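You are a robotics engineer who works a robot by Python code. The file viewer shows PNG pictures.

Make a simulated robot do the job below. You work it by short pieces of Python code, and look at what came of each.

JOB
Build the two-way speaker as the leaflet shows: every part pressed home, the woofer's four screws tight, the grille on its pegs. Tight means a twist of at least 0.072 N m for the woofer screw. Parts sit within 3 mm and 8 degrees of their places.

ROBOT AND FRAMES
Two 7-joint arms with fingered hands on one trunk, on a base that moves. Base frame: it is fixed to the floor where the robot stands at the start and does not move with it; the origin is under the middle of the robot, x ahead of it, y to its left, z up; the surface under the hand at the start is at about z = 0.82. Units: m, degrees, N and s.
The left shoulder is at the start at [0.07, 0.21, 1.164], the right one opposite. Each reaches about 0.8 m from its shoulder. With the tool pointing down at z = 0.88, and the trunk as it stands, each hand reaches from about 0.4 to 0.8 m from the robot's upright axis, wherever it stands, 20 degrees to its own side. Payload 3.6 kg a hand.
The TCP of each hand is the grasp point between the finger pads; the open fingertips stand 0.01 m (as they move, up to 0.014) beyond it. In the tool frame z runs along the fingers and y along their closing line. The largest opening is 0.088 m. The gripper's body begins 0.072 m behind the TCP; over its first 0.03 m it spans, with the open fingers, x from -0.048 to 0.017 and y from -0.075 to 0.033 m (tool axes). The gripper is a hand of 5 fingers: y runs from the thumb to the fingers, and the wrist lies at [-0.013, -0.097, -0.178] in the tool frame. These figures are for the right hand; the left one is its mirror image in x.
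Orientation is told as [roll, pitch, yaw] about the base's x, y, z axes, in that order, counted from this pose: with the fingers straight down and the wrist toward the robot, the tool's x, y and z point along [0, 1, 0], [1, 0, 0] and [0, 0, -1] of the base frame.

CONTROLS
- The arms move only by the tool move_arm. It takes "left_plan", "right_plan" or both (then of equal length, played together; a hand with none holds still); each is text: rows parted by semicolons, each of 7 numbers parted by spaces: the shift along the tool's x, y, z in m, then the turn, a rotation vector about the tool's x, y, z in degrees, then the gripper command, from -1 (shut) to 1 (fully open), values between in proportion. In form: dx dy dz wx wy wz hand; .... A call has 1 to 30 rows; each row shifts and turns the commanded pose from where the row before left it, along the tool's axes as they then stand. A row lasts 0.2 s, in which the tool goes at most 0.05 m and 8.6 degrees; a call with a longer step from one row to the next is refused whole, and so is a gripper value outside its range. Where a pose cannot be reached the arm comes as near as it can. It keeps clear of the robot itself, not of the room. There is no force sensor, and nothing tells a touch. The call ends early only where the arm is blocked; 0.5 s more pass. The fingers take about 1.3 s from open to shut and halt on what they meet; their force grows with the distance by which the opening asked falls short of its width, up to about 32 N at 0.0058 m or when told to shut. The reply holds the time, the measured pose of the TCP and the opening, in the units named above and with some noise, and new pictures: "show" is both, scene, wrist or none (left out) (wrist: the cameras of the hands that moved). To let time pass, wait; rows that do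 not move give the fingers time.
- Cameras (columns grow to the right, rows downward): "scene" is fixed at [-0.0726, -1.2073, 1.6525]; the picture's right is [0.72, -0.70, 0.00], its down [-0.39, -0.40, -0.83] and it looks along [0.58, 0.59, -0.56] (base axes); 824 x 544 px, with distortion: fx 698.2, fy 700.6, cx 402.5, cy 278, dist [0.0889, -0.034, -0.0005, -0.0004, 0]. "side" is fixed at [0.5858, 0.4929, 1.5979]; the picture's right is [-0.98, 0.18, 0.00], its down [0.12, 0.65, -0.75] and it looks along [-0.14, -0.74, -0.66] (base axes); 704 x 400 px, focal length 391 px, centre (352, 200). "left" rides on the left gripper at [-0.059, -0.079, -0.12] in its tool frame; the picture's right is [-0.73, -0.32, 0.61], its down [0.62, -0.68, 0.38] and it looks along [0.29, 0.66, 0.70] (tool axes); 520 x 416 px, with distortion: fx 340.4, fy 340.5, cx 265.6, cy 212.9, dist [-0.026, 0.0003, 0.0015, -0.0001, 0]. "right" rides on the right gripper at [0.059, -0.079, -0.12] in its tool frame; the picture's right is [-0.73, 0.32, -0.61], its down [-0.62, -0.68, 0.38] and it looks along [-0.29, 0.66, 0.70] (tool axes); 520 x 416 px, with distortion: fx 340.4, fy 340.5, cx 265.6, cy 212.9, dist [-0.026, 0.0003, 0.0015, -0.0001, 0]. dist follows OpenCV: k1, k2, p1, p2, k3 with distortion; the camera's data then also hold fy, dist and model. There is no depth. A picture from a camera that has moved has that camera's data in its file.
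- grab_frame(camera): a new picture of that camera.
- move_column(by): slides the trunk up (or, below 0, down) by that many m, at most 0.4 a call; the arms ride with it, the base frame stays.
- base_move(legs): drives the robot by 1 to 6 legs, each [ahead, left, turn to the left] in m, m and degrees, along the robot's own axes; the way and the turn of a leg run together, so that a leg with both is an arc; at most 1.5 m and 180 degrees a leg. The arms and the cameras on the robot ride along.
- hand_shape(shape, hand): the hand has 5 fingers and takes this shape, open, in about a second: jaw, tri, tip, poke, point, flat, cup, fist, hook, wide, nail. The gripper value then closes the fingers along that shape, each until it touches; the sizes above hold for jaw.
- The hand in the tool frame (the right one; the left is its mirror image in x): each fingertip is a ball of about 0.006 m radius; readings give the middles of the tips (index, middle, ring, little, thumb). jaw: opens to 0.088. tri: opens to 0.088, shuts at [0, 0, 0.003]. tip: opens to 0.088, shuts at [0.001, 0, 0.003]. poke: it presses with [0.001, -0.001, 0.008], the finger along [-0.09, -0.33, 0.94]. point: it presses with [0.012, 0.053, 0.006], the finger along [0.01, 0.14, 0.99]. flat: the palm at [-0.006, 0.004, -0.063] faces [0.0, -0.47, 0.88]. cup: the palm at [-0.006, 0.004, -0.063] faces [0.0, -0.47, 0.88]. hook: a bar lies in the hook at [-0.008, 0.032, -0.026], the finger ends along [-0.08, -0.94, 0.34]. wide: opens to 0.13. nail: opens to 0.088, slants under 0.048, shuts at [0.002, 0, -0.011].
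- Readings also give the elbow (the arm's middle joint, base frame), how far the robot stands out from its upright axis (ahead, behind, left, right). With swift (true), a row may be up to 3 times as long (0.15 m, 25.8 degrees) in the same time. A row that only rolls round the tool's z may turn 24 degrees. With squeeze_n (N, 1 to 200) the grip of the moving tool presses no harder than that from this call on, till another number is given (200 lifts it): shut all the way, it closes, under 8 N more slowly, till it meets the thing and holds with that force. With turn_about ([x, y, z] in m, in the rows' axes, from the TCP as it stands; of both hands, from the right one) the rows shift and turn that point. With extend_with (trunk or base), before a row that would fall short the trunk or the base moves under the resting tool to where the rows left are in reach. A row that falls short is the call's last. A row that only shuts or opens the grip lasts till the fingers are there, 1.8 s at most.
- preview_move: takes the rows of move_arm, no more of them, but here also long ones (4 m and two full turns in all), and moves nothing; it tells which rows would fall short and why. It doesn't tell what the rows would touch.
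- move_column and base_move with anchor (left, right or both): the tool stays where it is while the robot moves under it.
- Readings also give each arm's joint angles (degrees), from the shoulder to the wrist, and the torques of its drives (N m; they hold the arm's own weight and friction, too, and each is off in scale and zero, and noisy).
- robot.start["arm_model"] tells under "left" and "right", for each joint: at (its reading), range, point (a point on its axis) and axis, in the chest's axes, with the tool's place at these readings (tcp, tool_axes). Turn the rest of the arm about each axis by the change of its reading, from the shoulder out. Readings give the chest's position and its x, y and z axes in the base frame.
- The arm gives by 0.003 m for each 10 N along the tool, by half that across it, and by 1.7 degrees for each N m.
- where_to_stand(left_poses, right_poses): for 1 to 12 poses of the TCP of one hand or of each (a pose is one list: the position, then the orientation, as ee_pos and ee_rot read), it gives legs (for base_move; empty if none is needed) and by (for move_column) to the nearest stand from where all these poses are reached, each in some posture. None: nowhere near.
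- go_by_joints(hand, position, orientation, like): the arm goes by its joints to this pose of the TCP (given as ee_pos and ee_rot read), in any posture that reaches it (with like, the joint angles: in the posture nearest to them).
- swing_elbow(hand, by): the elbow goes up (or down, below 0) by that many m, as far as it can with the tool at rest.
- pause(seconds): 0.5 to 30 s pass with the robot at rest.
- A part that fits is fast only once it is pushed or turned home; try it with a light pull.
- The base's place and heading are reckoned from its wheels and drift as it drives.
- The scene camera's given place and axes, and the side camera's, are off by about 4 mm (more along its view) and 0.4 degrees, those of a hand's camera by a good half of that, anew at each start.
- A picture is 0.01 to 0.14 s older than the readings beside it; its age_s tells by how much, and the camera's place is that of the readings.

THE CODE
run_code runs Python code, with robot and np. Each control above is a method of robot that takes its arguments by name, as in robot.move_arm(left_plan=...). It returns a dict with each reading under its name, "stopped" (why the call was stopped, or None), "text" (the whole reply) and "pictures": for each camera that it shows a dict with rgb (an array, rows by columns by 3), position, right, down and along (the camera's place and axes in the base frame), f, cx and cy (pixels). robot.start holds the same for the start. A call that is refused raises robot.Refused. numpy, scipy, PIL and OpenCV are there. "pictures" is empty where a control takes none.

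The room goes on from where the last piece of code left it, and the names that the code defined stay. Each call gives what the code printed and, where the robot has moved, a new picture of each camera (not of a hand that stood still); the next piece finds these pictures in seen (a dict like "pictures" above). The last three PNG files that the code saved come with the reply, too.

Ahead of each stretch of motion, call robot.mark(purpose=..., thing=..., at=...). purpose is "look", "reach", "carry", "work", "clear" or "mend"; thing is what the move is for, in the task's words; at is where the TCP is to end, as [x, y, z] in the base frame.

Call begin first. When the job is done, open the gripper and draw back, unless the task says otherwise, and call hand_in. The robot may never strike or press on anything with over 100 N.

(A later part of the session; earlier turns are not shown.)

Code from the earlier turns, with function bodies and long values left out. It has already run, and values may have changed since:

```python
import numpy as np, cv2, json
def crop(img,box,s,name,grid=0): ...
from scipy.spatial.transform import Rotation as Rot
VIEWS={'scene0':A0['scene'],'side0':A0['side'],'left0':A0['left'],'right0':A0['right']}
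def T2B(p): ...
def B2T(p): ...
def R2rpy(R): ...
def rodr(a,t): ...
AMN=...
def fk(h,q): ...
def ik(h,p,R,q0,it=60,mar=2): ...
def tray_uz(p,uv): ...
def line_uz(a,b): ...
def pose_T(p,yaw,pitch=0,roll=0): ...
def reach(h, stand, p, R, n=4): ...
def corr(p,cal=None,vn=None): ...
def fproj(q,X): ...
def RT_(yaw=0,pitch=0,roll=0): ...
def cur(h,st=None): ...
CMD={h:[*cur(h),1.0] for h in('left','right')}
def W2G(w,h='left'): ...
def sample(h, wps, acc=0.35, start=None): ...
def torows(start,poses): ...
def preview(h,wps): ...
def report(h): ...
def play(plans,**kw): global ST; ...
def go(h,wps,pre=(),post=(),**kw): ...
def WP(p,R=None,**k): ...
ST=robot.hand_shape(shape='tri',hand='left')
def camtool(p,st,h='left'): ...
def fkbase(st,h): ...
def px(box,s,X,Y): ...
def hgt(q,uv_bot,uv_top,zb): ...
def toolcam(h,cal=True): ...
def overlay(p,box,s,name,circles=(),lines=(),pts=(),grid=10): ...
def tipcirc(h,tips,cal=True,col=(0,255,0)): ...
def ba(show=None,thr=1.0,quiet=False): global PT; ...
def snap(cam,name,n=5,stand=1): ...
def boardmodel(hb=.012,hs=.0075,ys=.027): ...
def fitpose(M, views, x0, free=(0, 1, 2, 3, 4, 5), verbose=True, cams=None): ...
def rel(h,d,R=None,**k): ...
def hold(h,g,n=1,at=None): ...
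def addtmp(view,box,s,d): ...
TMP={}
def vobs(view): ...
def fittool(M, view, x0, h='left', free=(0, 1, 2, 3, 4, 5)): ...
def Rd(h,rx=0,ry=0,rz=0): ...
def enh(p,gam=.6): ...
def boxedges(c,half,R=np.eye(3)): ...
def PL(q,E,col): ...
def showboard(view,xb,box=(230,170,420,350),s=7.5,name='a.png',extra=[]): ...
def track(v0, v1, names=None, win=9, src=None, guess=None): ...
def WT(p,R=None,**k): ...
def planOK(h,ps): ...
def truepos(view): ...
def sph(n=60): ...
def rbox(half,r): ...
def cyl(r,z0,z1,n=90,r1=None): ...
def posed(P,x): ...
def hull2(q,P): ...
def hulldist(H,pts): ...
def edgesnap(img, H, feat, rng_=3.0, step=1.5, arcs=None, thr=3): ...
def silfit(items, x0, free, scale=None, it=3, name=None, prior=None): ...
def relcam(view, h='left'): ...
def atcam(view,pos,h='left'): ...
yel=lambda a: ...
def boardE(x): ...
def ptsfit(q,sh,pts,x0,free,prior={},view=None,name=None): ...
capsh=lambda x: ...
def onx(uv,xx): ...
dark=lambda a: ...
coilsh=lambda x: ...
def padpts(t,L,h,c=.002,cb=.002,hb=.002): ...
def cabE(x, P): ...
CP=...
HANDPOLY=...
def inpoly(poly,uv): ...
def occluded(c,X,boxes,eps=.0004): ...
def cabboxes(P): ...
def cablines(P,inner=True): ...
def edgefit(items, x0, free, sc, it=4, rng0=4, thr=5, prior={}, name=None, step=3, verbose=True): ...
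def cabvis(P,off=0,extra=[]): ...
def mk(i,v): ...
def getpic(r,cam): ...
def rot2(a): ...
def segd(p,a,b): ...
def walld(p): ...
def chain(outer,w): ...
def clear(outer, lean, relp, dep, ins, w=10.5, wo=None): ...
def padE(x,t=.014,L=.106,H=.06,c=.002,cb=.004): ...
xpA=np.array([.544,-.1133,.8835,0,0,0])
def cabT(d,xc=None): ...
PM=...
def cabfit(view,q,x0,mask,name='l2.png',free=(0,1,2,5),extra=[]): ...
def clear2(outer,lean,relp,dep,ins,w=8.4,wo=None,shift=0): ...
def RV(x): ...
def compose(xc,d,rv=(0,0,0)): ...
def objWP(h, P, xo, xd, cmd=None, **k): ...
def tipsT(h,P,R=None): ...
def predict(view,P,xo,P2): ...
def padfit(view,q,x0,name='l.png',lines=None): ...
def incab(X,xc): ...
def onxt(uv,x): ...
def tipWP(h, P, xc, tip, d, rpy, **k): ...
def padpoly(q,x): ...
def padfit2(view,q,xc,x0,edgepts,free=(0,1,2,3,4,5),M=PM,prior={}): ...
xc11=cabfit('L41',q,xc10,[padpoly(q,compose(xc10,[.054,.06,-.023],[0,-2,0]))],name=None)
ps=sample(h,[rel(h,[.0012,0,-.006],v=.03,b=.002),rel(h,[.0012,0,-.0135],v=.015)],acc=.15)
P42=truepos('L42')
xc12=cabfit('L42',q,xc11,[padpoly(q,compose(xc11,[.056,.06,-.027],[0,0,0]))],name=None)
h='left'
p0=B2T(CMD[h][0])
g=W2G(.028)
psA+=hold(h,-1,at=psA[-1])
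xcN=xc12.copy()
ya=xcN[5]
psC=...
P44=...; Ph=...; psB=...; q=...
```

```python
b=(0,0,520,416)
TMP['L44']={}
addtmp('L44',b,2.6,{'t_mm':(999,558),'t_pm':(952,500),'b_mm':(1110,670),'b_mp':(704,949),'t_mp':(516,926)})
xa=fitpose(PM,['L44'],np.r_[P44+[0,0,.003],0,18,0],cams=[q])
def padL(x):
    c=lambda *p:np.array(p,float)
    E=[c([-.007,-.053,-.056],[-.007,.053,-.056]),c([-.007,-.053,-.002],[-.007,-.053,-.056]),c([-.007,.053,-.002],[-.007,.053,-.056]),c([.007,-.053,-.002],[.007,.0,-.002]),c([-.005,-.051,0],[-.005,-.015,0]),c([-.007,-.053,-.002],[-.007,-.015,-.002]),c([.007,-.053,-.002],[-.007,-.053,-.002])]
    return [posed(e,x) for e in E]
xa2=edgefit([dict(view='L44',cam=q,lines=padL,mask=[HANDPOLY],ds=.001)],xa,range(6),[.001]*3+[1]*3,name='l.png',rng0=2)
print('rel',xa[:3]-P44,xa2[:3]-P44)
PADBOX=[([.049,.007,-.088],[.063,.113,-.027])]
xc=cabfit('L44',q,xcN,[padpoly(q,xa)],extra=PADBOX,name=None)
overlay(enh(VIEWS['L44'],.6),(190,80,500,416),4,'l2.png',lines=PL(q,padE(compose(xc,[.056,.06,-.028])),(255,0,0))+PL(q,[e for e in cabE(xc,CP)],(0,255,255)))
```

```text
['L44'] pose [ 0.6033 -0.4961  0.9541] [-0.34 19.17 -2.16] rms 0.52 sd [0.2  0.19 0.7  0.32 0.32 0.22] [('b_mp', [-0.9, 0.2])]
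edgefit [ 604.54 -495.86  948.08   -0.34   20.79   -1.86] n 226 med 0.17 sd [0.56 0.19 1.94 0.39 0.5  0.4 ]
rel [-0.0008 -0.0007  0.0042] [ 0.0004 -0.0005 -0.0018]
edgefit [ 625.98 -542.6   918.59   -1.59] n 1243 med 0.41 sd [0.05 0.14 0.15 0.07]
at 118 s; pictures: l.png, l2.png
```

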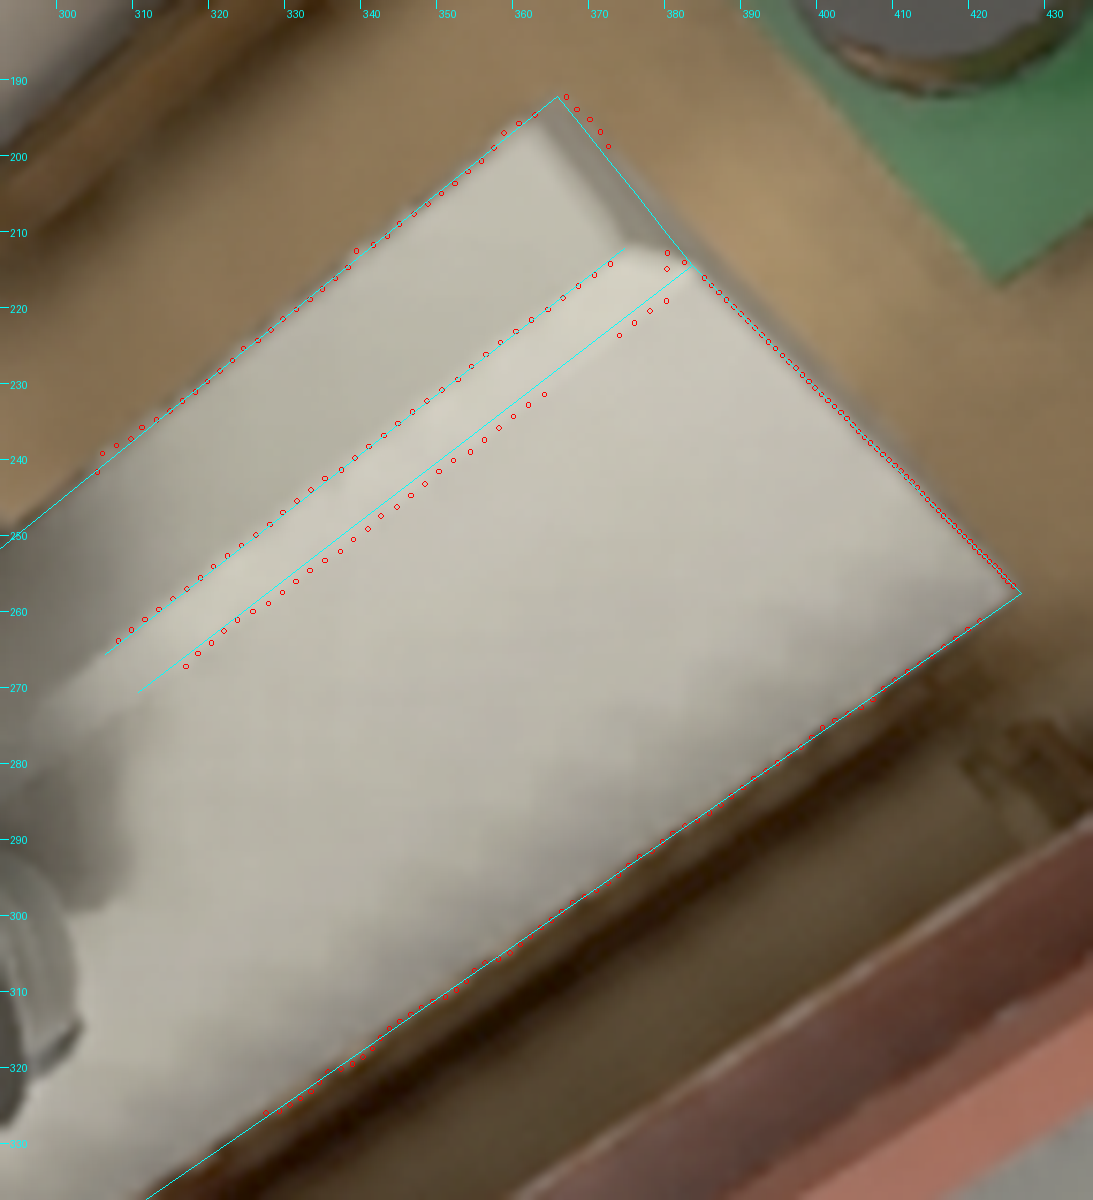

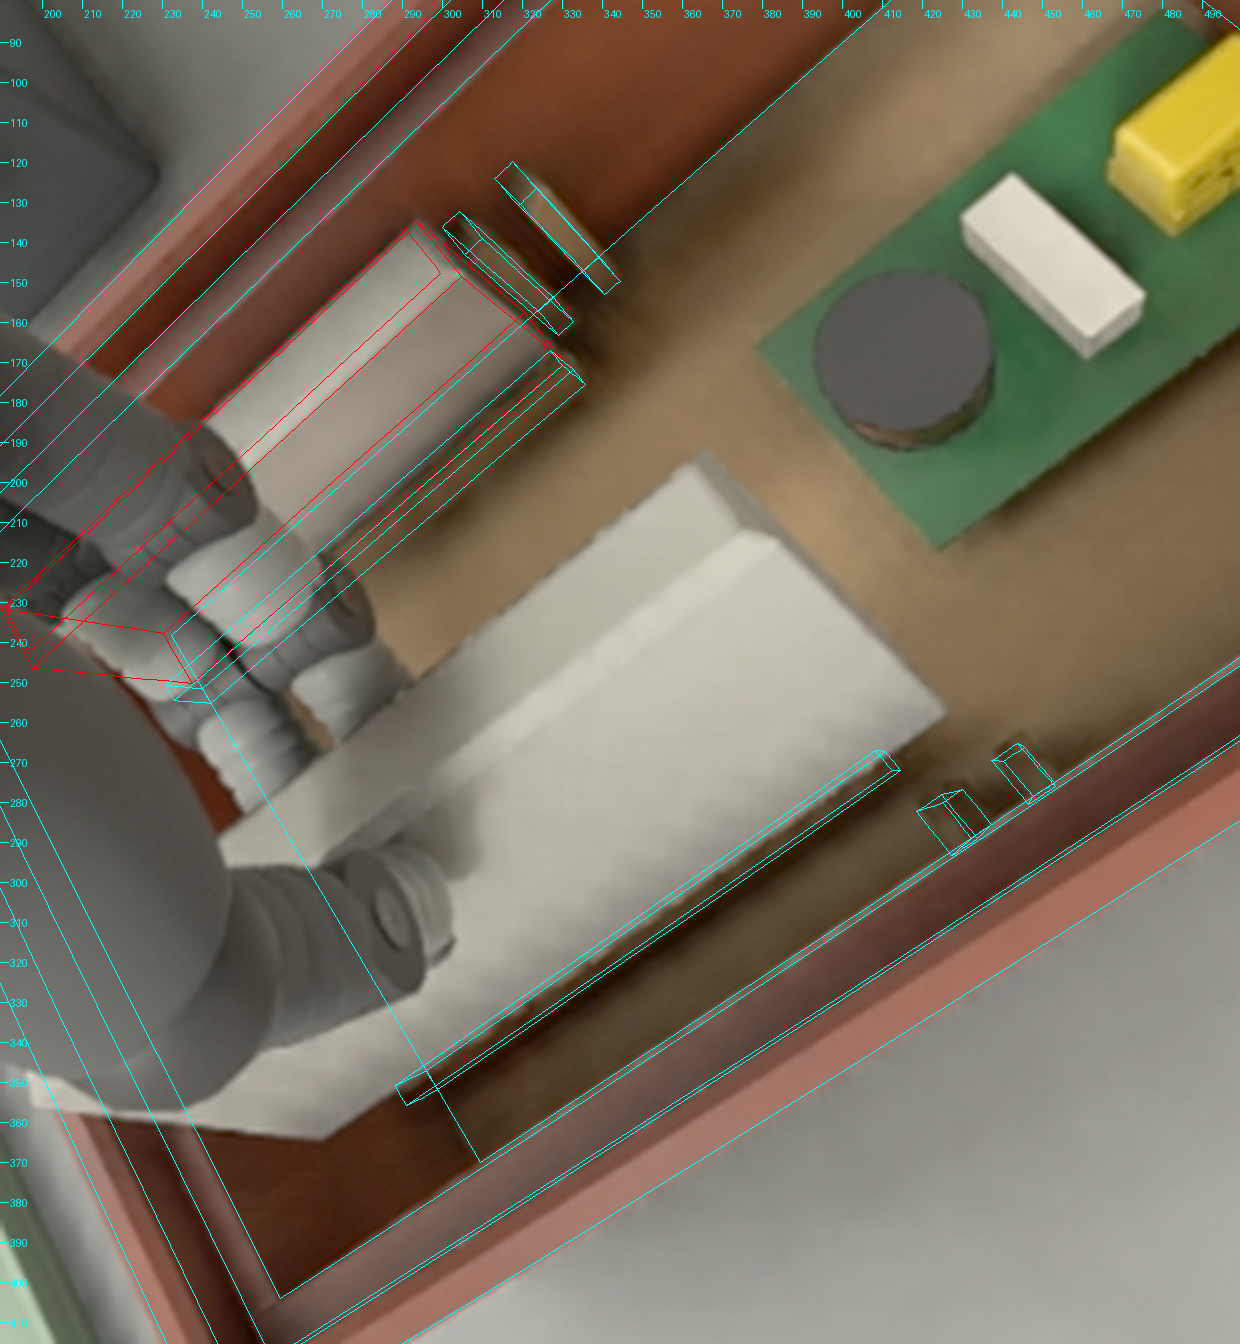

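```python
xc=cabfit('L44',q,xc,[padpoly(q,xa)],extra=PADBOX,name=None,free=range(6))
def padat(xc,uo,v,zo,lean):
    d=np.array([uo,v,zo])+Rot.from_euler('y',lean,degrees=True).apply([.007,0,.056]); return compose(xc,d,[0,lean,0])
print(incab(posed(np.array(PM['b_mm']),xa),xc),incab(posed(np.array(PM['b_mp']),xa),xc))
w1=objWP(h,P44,xa,padat(xc,-.052,.058,-.045,21),v=.06,b=.01)
w2=objWP(h,P44,xa,padat(xc,-.0595,.0595,-.063,21),v=.04)
ps=sample(h,[w1,w2],acc=.2); print(len(ps),planOK(h,ps))
play({h:ps})
snap('left','L45'); P45=truepos('L45'); q=atcam('L45',P45)
xg=predict('L44',P44,xa,P45)
xc5=cabfit('L45',q,xc,[padpoly(q,xg)],extra=PADBOX,name=None,free=range(6))
for n in PM: print(n,np.round(incab(posed(np.array(PM[n]),xg),xc5)*1000,1))
print(np.round(incab(tipsT(h,P45),xc5)*1000,1)[[0,1,4]])
overlay(enh(VIEWS['L45'],.5),(170,150,500,416),4,'l2.png',lines=PL(q,padE(xg),(255,0,0))+PL(q,[e for e in cabE(xc5,CP) if e[:,0].max()<.62 or e[:,1].min()>-.44],(0,255,255)))
```

```text
edgefit [ 625.87 -542.75  918.44    0.07   -0.16   -1.56] n 1240 med 0.34 sd [0.07 0.29 0.16 0.22 0.07 0.07]
[-0.0493 -0.0074 -0.0141] [-0.0484  0.0986 -0.0155]
7 True
TEXT: ["left joints allow a turn about the tool's z of: [100.0, -50.0]"]
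left t 119.4 T [ 0.5959 -0.4795  0.9006] rpy [ 0.6 19.6 -1.4] err mm [-3.1  1.   1.2] deg [-0.2 -0.1  0.2] w 0.0109 chest 1.1631 
   q [99.0, 5.1, -113.7, 82.0, 84.5, -64.7, 77.8] 
   tq [18.98, 0.38, 3.98, -0.85, -0.3, 0.19, 0.14] stopped None
L45 tool by cam pose [ 0.5952 -0.4798  0.9   ] minus cmd [-3.8  0.7  0.6] [-0.06  0.09  0.08]
edgefit [ 625.14 -544.47  916.63    1.12   -1.06   -1.67] n 940 med 0.43 sd [0.09 0.26 0.19 0.18 0.09 0.07]
t_mm [-39.6   9.1 -10.9]
t_pm [-26.6   9.  -16.1]
b_mm [-59.8   8.1 -61. ]
b_mp [-60.  114.1 -63. ]
t_mp [-39.9 115.  -12.9]
[[-24.4  55.4 -22.7]
 [-24.6  69.7 -22.4]
 [-44.4  62.6 -14.1]]
at 119 s; pictures: scene, left, side, l2.png
```

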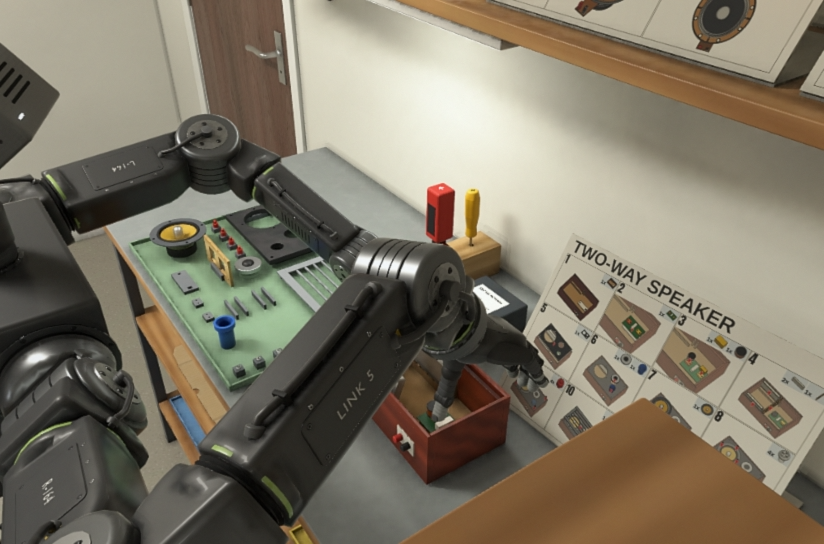

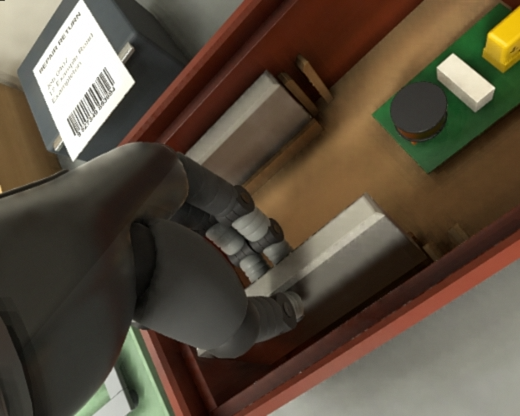

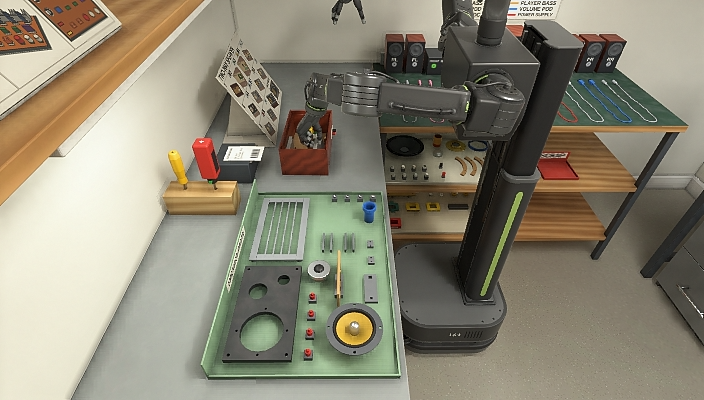

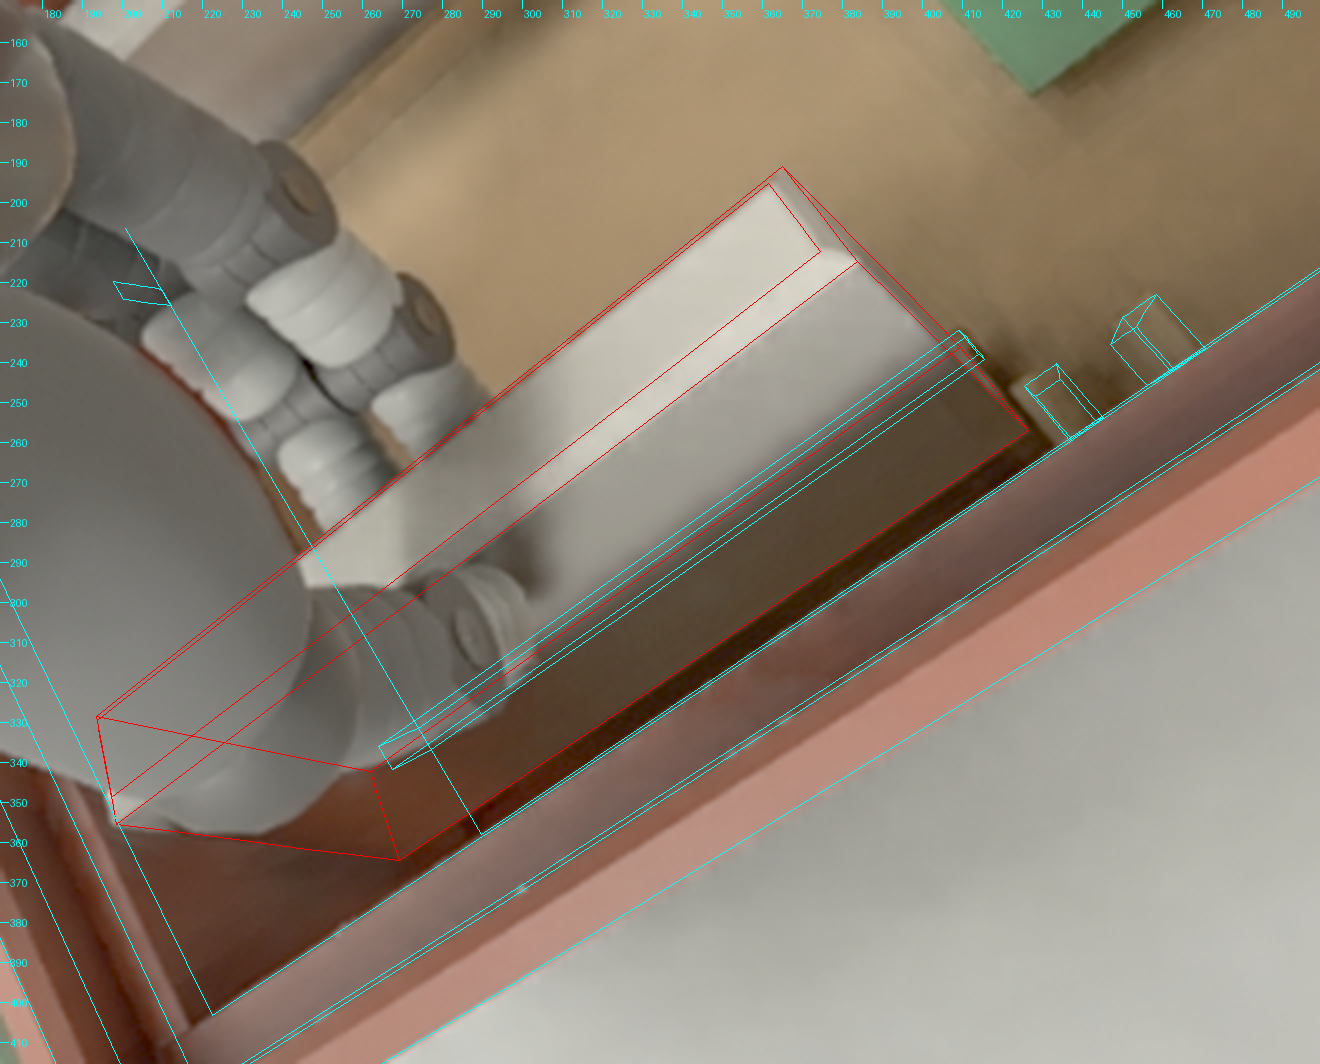

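```python
x0=xc.copy(); x0[3:5]=[0.05,-.1]
xc5=cabfit('L45',q,x0,[padpoly(q,xg)],extra=PADBOX,name='l.png')
for n in PM: print(n,np.round(incab(posed(np.array(PM[n]),xg),xc5)*1000,1))
print(np.round(incab(tipsT(h,P45),xc5)*1000,1)[[0,1,4]])
```

```text
edgefit [ 625.36 -542.27  918.57   -1.67] n 766 med 0.41 sd [0.06 0.12 0.13 0.07]
t_mm [-39.6   7.1 -13.3]
t_pm [-26.5   7.1 -18.3]
b_mm [-58.9   7.  -63.7]
b_mp [-59.1 113.  -63.7]
t_mp [-39.8 113.1 -13.3]
[[-24.2  53.6 -23.9]
 [-24.4  67.9 -23.4]
 [-44.4  60.7 -15.5]]
at 119 s; pictures: l.png
```

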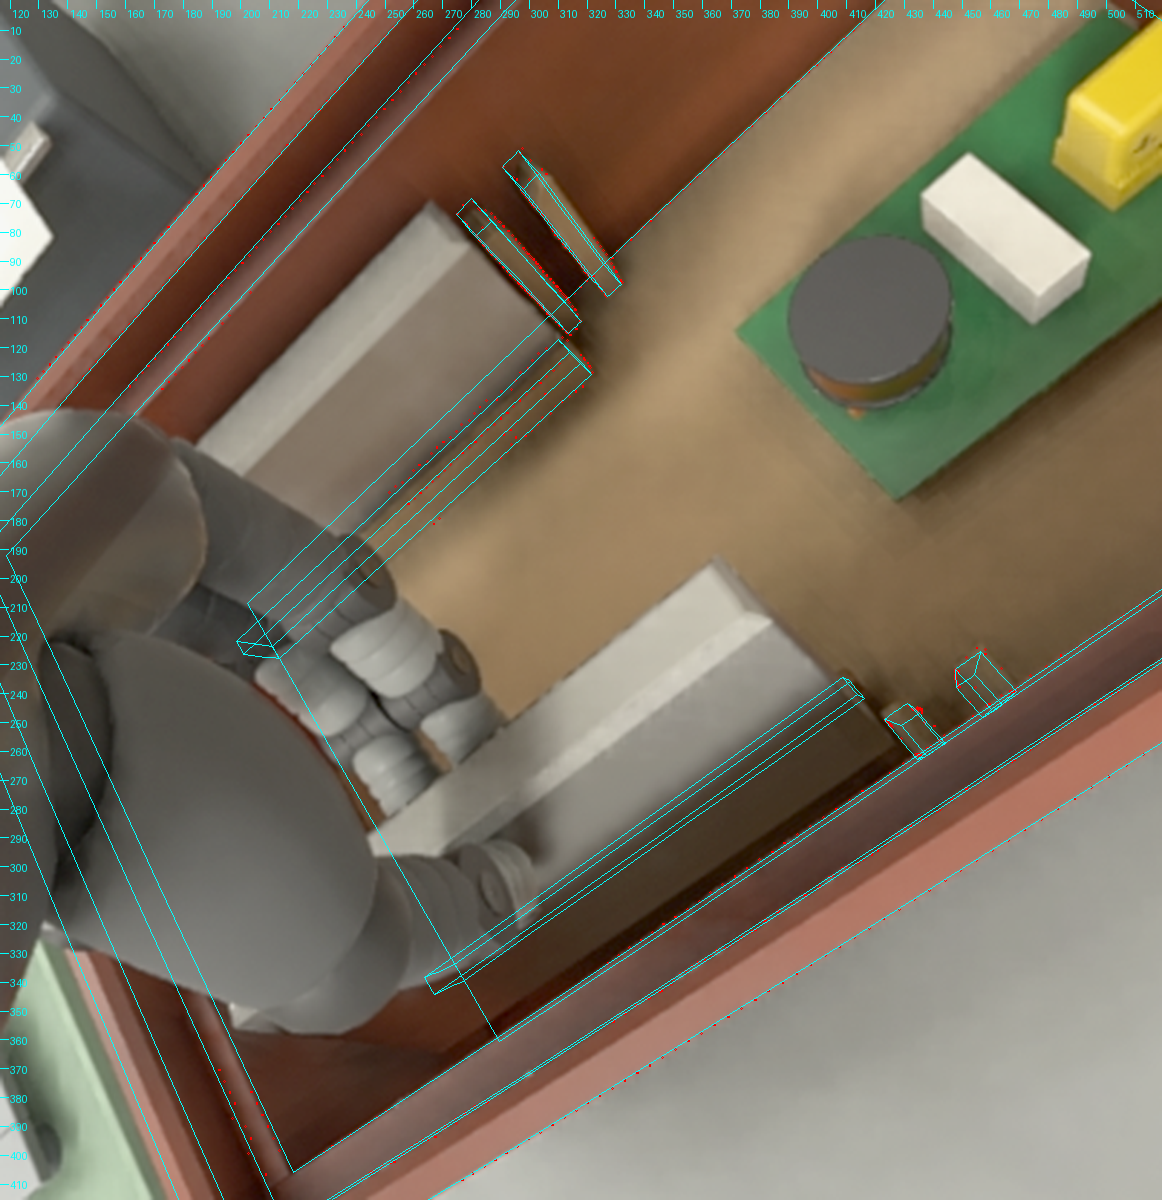

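```python
w1=objWP(h,P45,xg,padat(xc5,-.0612,.0597,-.0645,21),v=.02,b=.002)
w2=objWP(h,P45,xg,padat(xc5,-.0617,.0597,-.0720,21),v=.025)
ps=sample(h,[w1,w2],acc=.15); print(len(ps))
play({h:ps})
snap('left','L46'); P46=truepos('L46'); q=atcam('L46',P46)
xg6=predict('L45',P45,xg,P46)
xc6=cabfit('L46',q,xc5,[padpoly(q,xg6)],extra=PADBOX,name=None)
for n in PM: print(n,np.round(incab(posed(np.array(PM[n]),xg6),xc6)*1000,1))
overlay(enh(VIEWS['L46'],.45),(170,150,500,416),4,'l2.png',lines=PL(q,padE(xg6),(255,0,0)))
```

```text
3
TEXT: ["left joints allow a turn about the tool's z of: [100.0, -50.0]"]
left t 120.4 T [ 0.5935 -0.4791  0.8924] rpy [ 0.6 19.6 -1.4] err mm [-2.9  1.7  1.4] deg [-0.2 -0.1  0.3] w 0.0105 chest 1.1631 
   q [98.2, 5.0, -114.1, 82.4, 83.5, -64.2, 78.8] 
   tq [19.02, 0.95, 4.19, -0.78, -0.28, 0.08, 0.13] stopped None
L46 tool by cam pose [ 0.5922 -0.4796  0.8926] minus cmd [-4.1  1.2  1.6] [-0.07 -0.05  0.18]
edgefit [ 625.67 -542.06  919.27   -1.71] n 719 med 0.42 sd [0.05 0.13 0.11 0.07]
t_mm [-42.7   7.1 -21.8]
t_pm [-29.6   7.1 -26.8]
b_mm [-62.1   7.1 -72.2]
b_mp [-62.1 113.1 -72.2]
t_mp [-42.8 113.1 -21.8]
at 120 s; pictures: scene, left, side, l2.png
```

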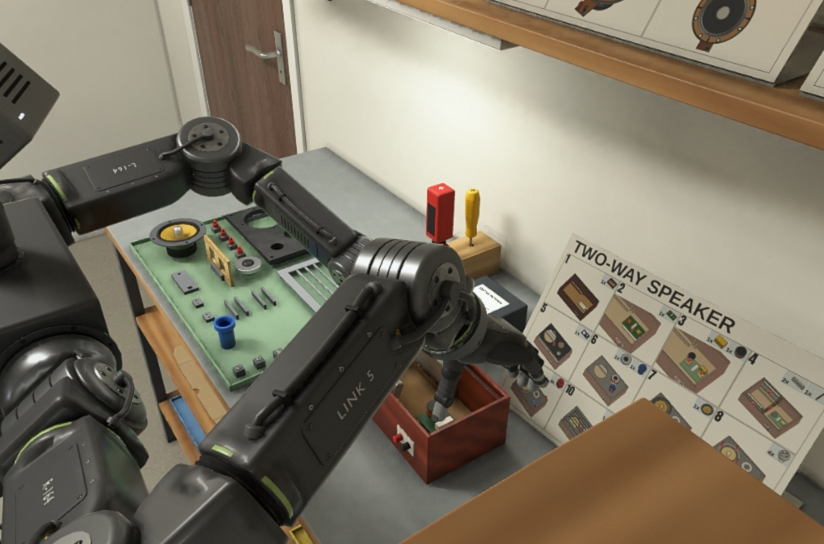

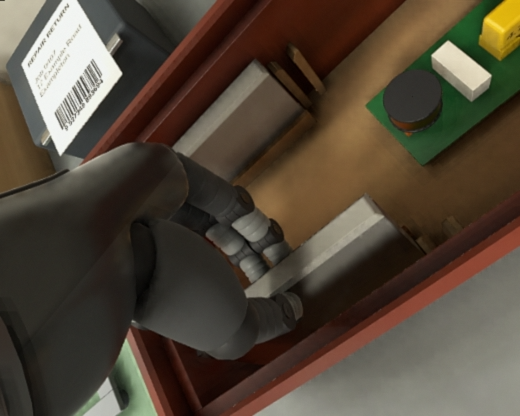

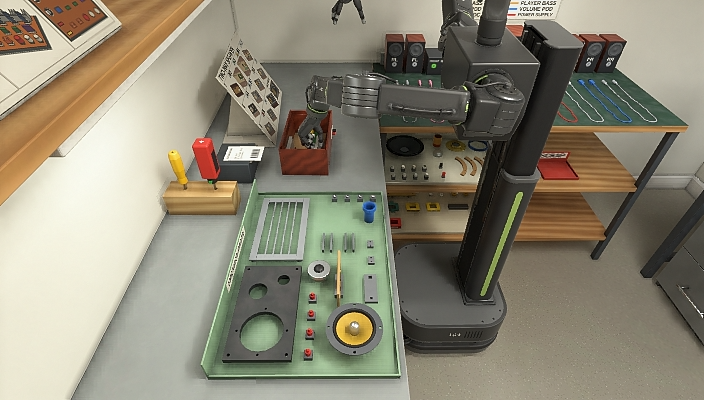

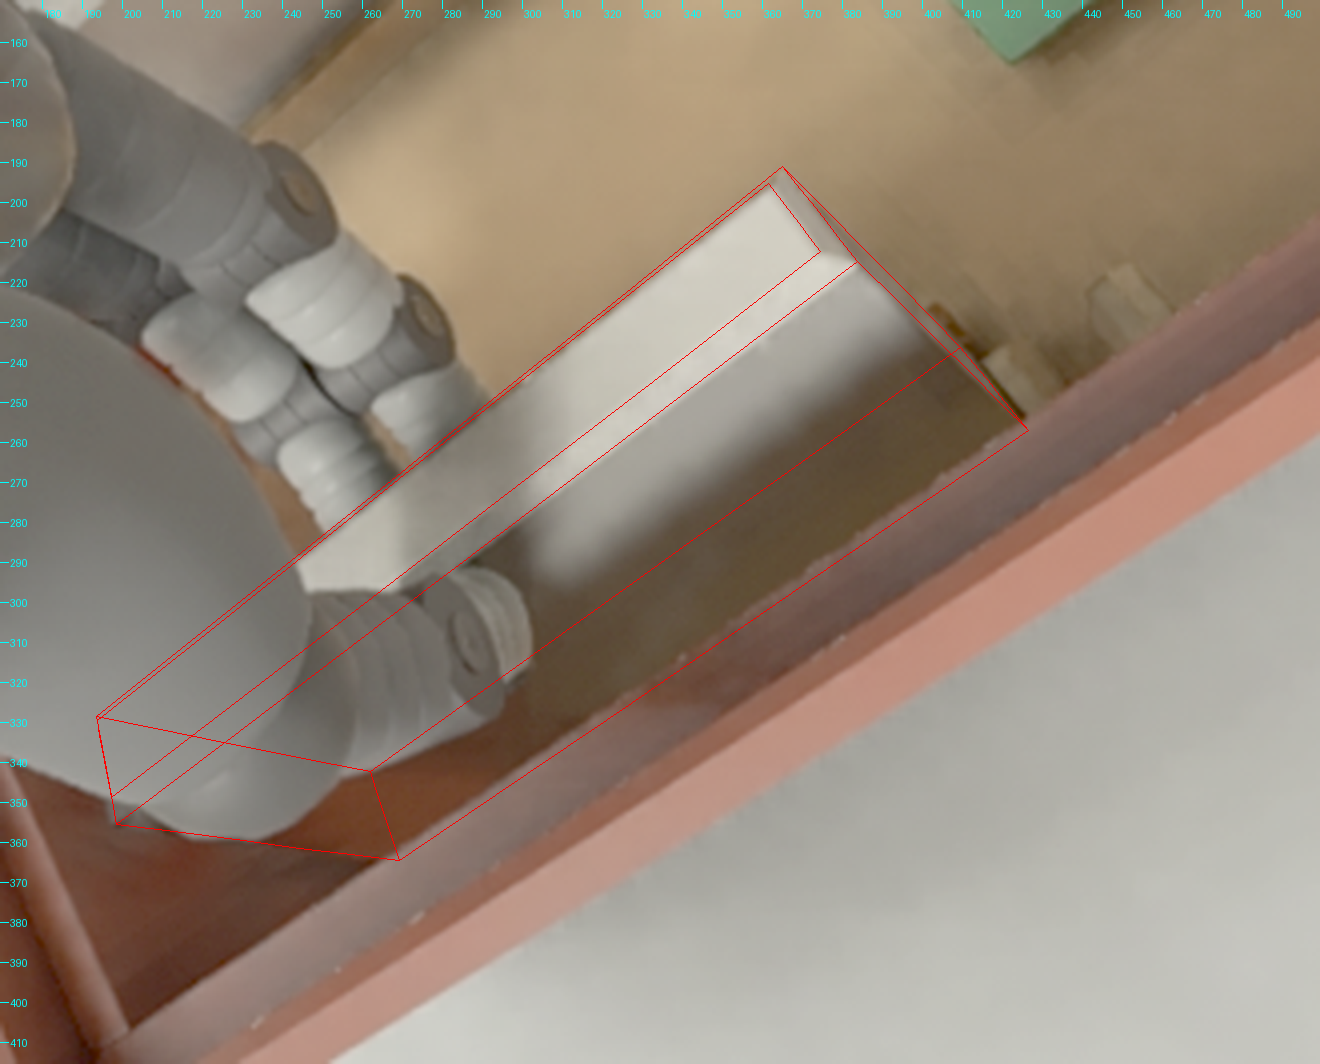

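```python
robot.mark(purpose='work',thing='second pad',at=T2B(posed(np.array([-.048,.06,-.025]),xc6)).tolist())
g1=W2G(.017); g2=W2G(.004)
psa=hold(h,g1)
fi=[0,.0135,.003]
w1=tipWP(h,P46,xc6,fi,[-.0255,.060,-.0315],(0,27,0),v=.03,b=.002)
w2=tipWP(h,P46,xc6,fi,[-.0295,.060,-.0290],(0,31,0),v=.03)
psa+=sample(h,[w1,w2],acc=.15,start=psa[-1])
w3=tipWP(h,P46,xc6,[0,.0075,.003],[-.0405,.060,-.0255],(0,31,0),v=.012)
psb=sample(h,[w3],acc=.15,start=(psa[-1][0],psa[-1][1],g2))
psb=[(psa[-1][0]*.7+psb[0][0]*.3,psa[-1][1],g2)]+psb
print(len(psa),len(psb),planOK(h,psa+psb))
if planOK(h,psa+psb):
    play({h:psa+psb},squeeze_n=200)
    snap('left','L47'); P47=truepos('L47'); q=atcam('L47',P47)
    xh=compose(xc6,[-.056,.06,-.028])
    xc7=cabfit('L47',q,xc6,[padpoly(q,xh)],extra=PADBOX,name=None)
    print(np.round(incab(tipsT(h,P47),xc7)*1000,1)[[0,1,4]])
    overlay(enh(VIEWS['L47'],.45),(170,150,500,416),4,'l2.png',lines=PL(q,padE(compose(xc7,[-.056,.06,-.028])),(255,0,0)))
```

```text
8 4 True
TEXT: ["left joints allow a turn about the tool's z of: [90.0, -40.0]"]
left t 124.4 T [ 0.5835 -0.4801  0.8993] rpy [ 0.1 31.3 -1.7] err mm [-2.3  1.3  0.7] deg [ 0.1  0.3 -0. ] w 0.005 chest 1.1597 
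   q [96.5, 3.8, -110.9, 74.1, 96.7, -70.0, 67.0] 
   tq [20.53, -0.26, 4.27, -0.82, -0.1, -0.06, 0.09] stopped None
L47 tool by cam pose [ 0.5823 -0.4804  0.901 ] minus cmd [-3.5  1.   2.5] [0.22 0.26 0.16]
edgefit [ 626.09 -543.25  920.27   -1.58] n 842 med 0.35 sd [0.05 0.08 0.1  0.05]
[[-39.7  53.  -26.8]
 [-40.5  68.8 -26.4]
 [-52.9  61.5 -18. ]]
at 124 s; pictures: scene, left, side, l2.png
```

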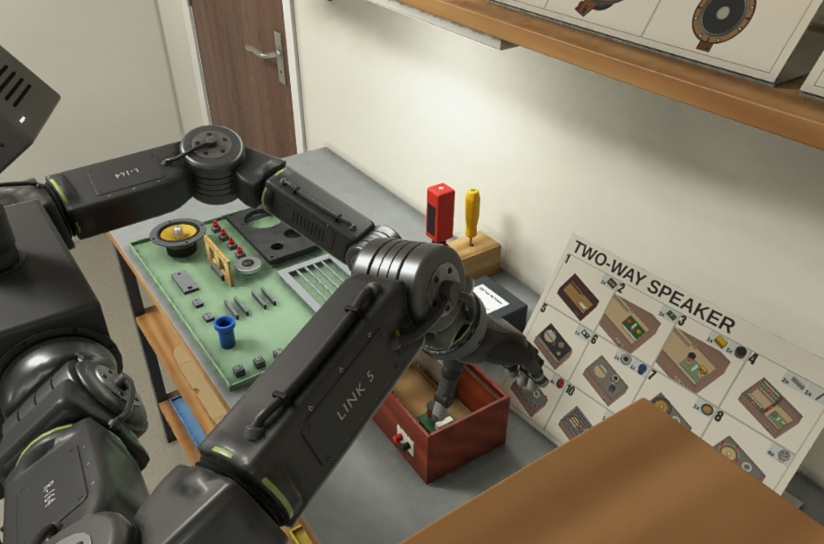

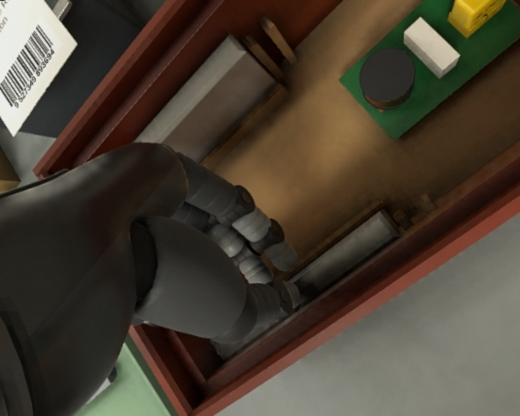

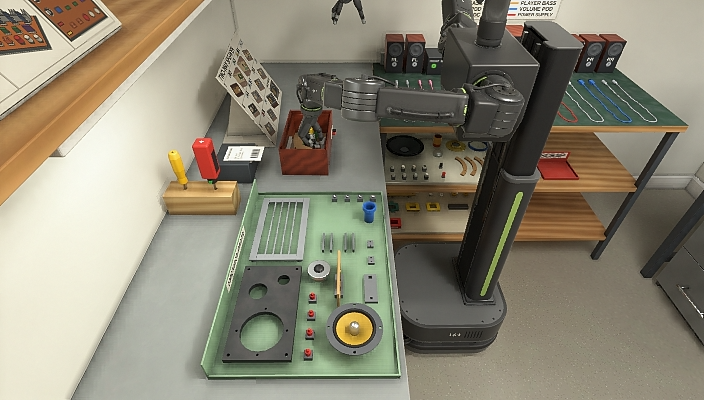

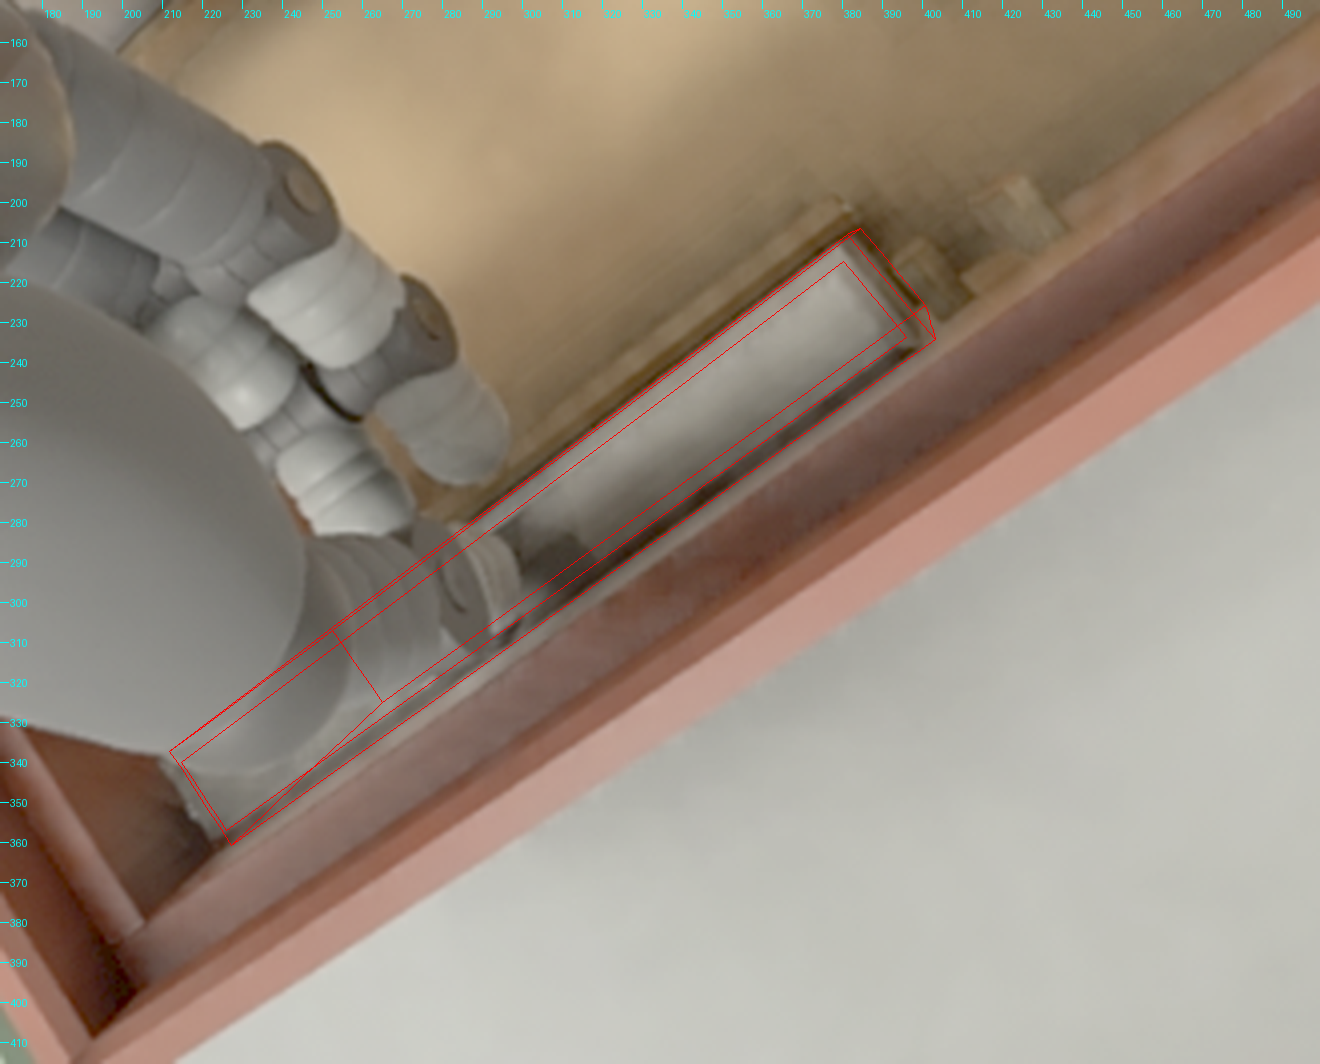

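```python
ps=sample(h,[rel(h,[-.0012,0,-.004],v=.03,b=.002),rel(h,[-.0012,0,-.0115],v=.015)],acc=.15)
play({h:ps})
snap('left','L48'); P48=truepos('L48'); q=atcam('L48',P48)
xc8=cabfit('L48',q,xc7,[padpoly(q,xh)],extra=PADBOX,name=None)
print(np.round(incab(tipsT(h,P48),xc8)*1000,1)[[0,1,4]])
overlay(enh(VIEWS['L48'],.45),(170,150,500,416),4,'l2.png',lines=PL(q,padE(compose(xc8,[-.056,.06,-.028])),(255,0,0)))
```

```text
TEXT: ["left joints allow a turn about the tool's z of: [90.0, -40.0]"]
left t 125.6 T [ 0.5837 -0.4814  0.8947] rpy [ 0.1 31.3 -1.6] err mm [-0.8  0.   7.6] deg [0.1 0.3 0.1] w 0.0054 chest 1.1612 
   q [95.6, 3.5, -110.9, 73.1, 96.3, -69.6, 66.5] 
   tq [10.8, -0.73, 0.62, 0.65, 0.25, -0.67, -0.08] stopped None
L48 tool by cam pose [ 0.5831 -0.4808  0.8937] minus cmd [-1.5  0.6  6.7] [ 0.02  0.22 -0.05]
edgefit [ 625.78 -543.45  920.2    -1.53] n 844 med 0.35 sd [0.05 0.08 0.1  0.05]
[[-38.8  52.3 -32.7]
 [-39.6  68.1 -32.3]
 [-54.4  60.6 -24. ]]
at 126 s; pictures: scene, left, side, l2.png
```

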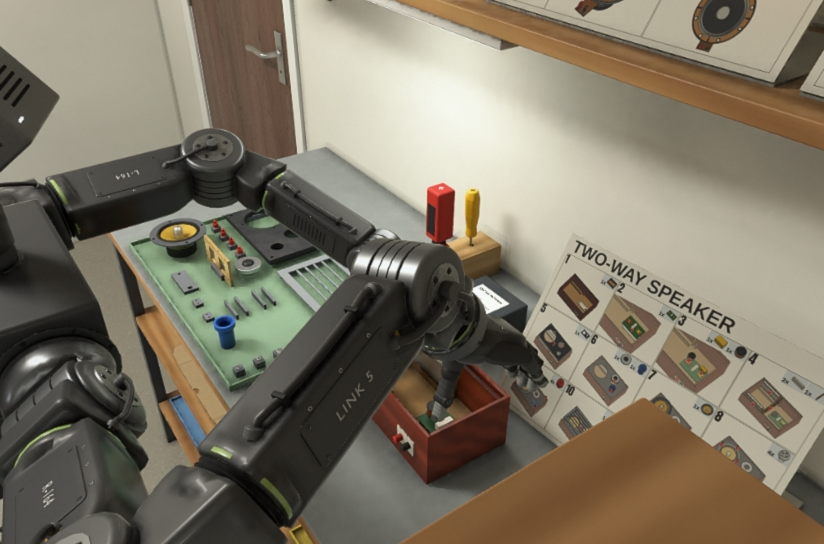

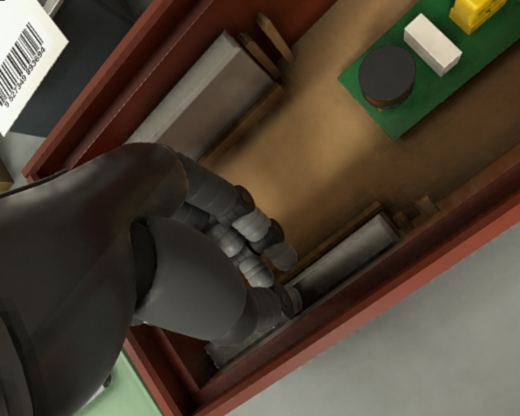

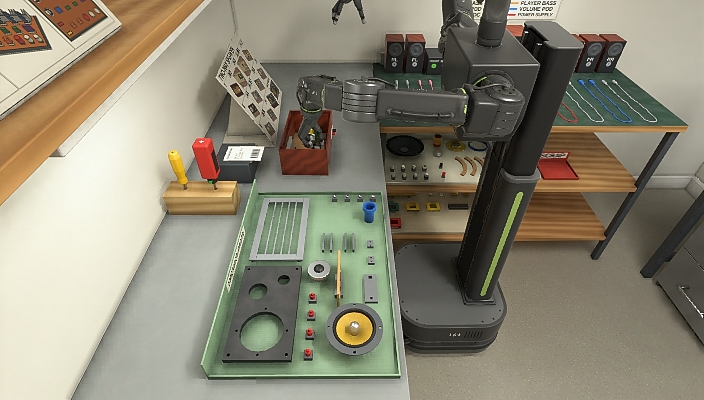

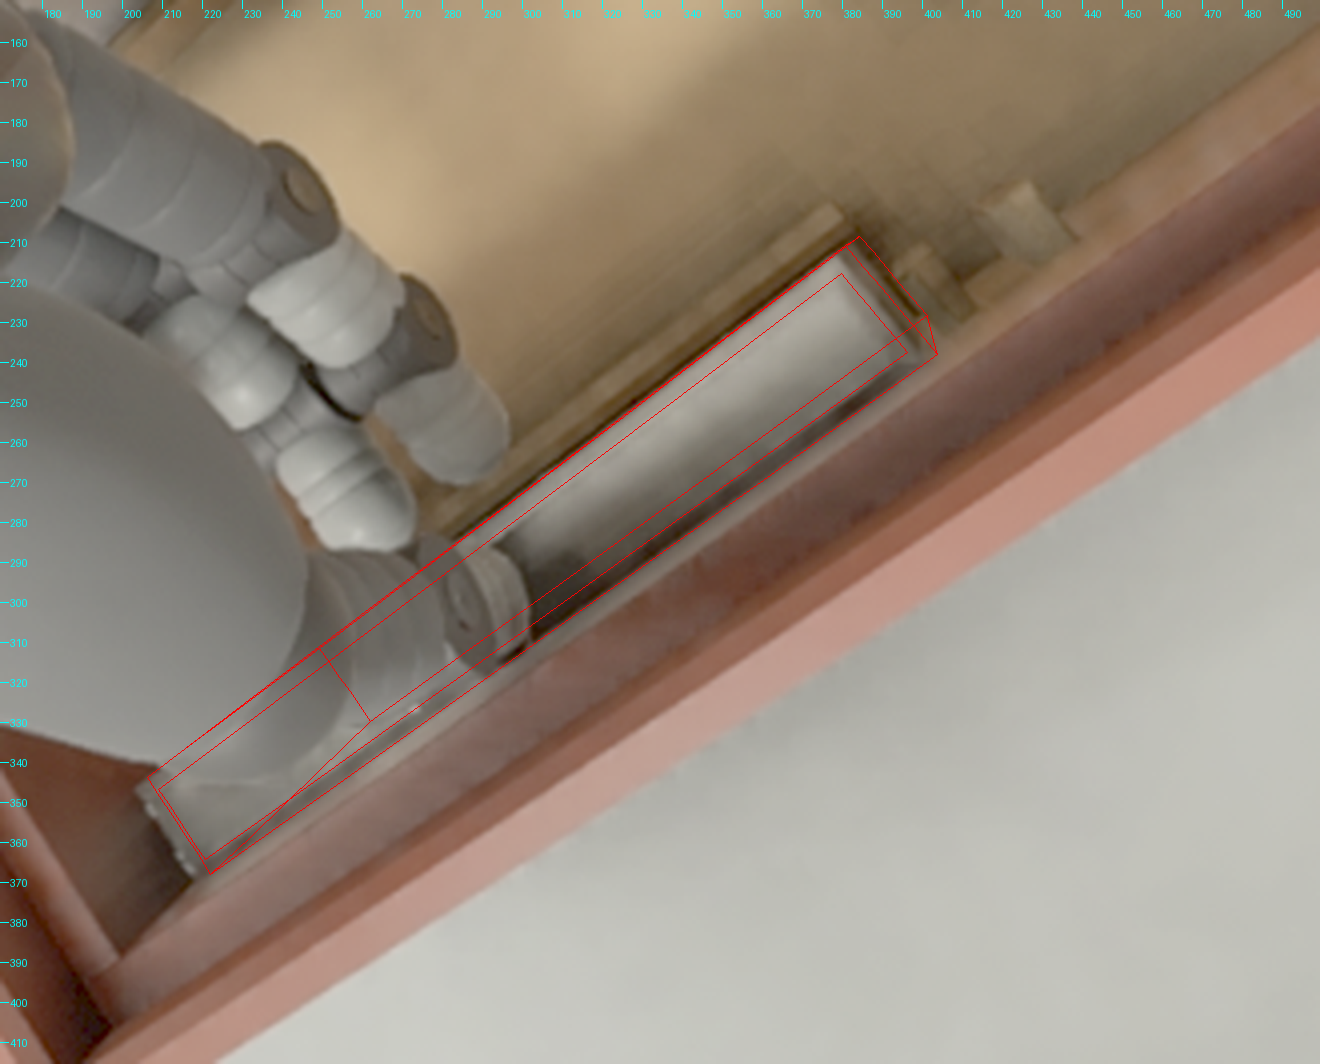

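```python
p0=B2T(CMD[h][0]); g=W2G(.022)
psA=sample(h,[rel(h,[.004,0,.022],v=.08,b=.008),WP([p0[0]+.015,p0[1]+.02,.97],RT_(0,18),b=.03),WP([.565,-.24,.965],RT_(0,4),b=.1),WT([.5125,.0264,.935],RT_(0,0),b=.02),WT([.5125,.0264,.904],RT_(0,0),v=.08)])
psA=[(p,R,(g if i>=6 else gg)) for i,(p,R,gg) in enumerate(psA)]
print(len(psA),planOK(h,psA))
if planOK(h,psA):
    robot.mark(purpose='reach',thing='brace',at=T2B([.512,.0264,.883]).tolist())
    play({h:psA})
    snap('left','L49'); P49=truepos('L49'); q=atcam('L49',P49)
    xb=np.array([.5106,.0264,.888,0,0,-.3])
    overlay(enh(VIEWS['L49'],.7),(150,130,490,416),4,'l2.png',lines=PL(q,padE(xb,t=.006,L=.124,H=.065,c=0,cb=0),(255,0,0)))
    crop(enh(VIEWS['L49'],.7),(0,0,520,416),2.6,'l.png',20)
```

```text
19 True
TEXT: ["left joints allow a turn about the tool's z of: [100.0, -70.0]"]
left t 130.6 T [0.5113 0.0274 0.9026] rpy [0.  0.2 0.2] err mm [-3.   1.4 -0.4] deg [-0.   0.2  0.2] w 0.0239 chest 1.1619 
   q [109.3, 97.8, -122.5, 112.9, 68.1, -43.9, 23.6] 
   tq [6.38, -5.2, 4.64, 0.25, -0.19, 0.63, 0.14] stopped None
L49 tool by cam pose [0.5122 0.0268 0.9027] minus cmd [-2.1  0.8 -0.3] [0.12 0.17 0.18]
at 131 s; pictures: scene, left, side, l2.png, l.png
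```

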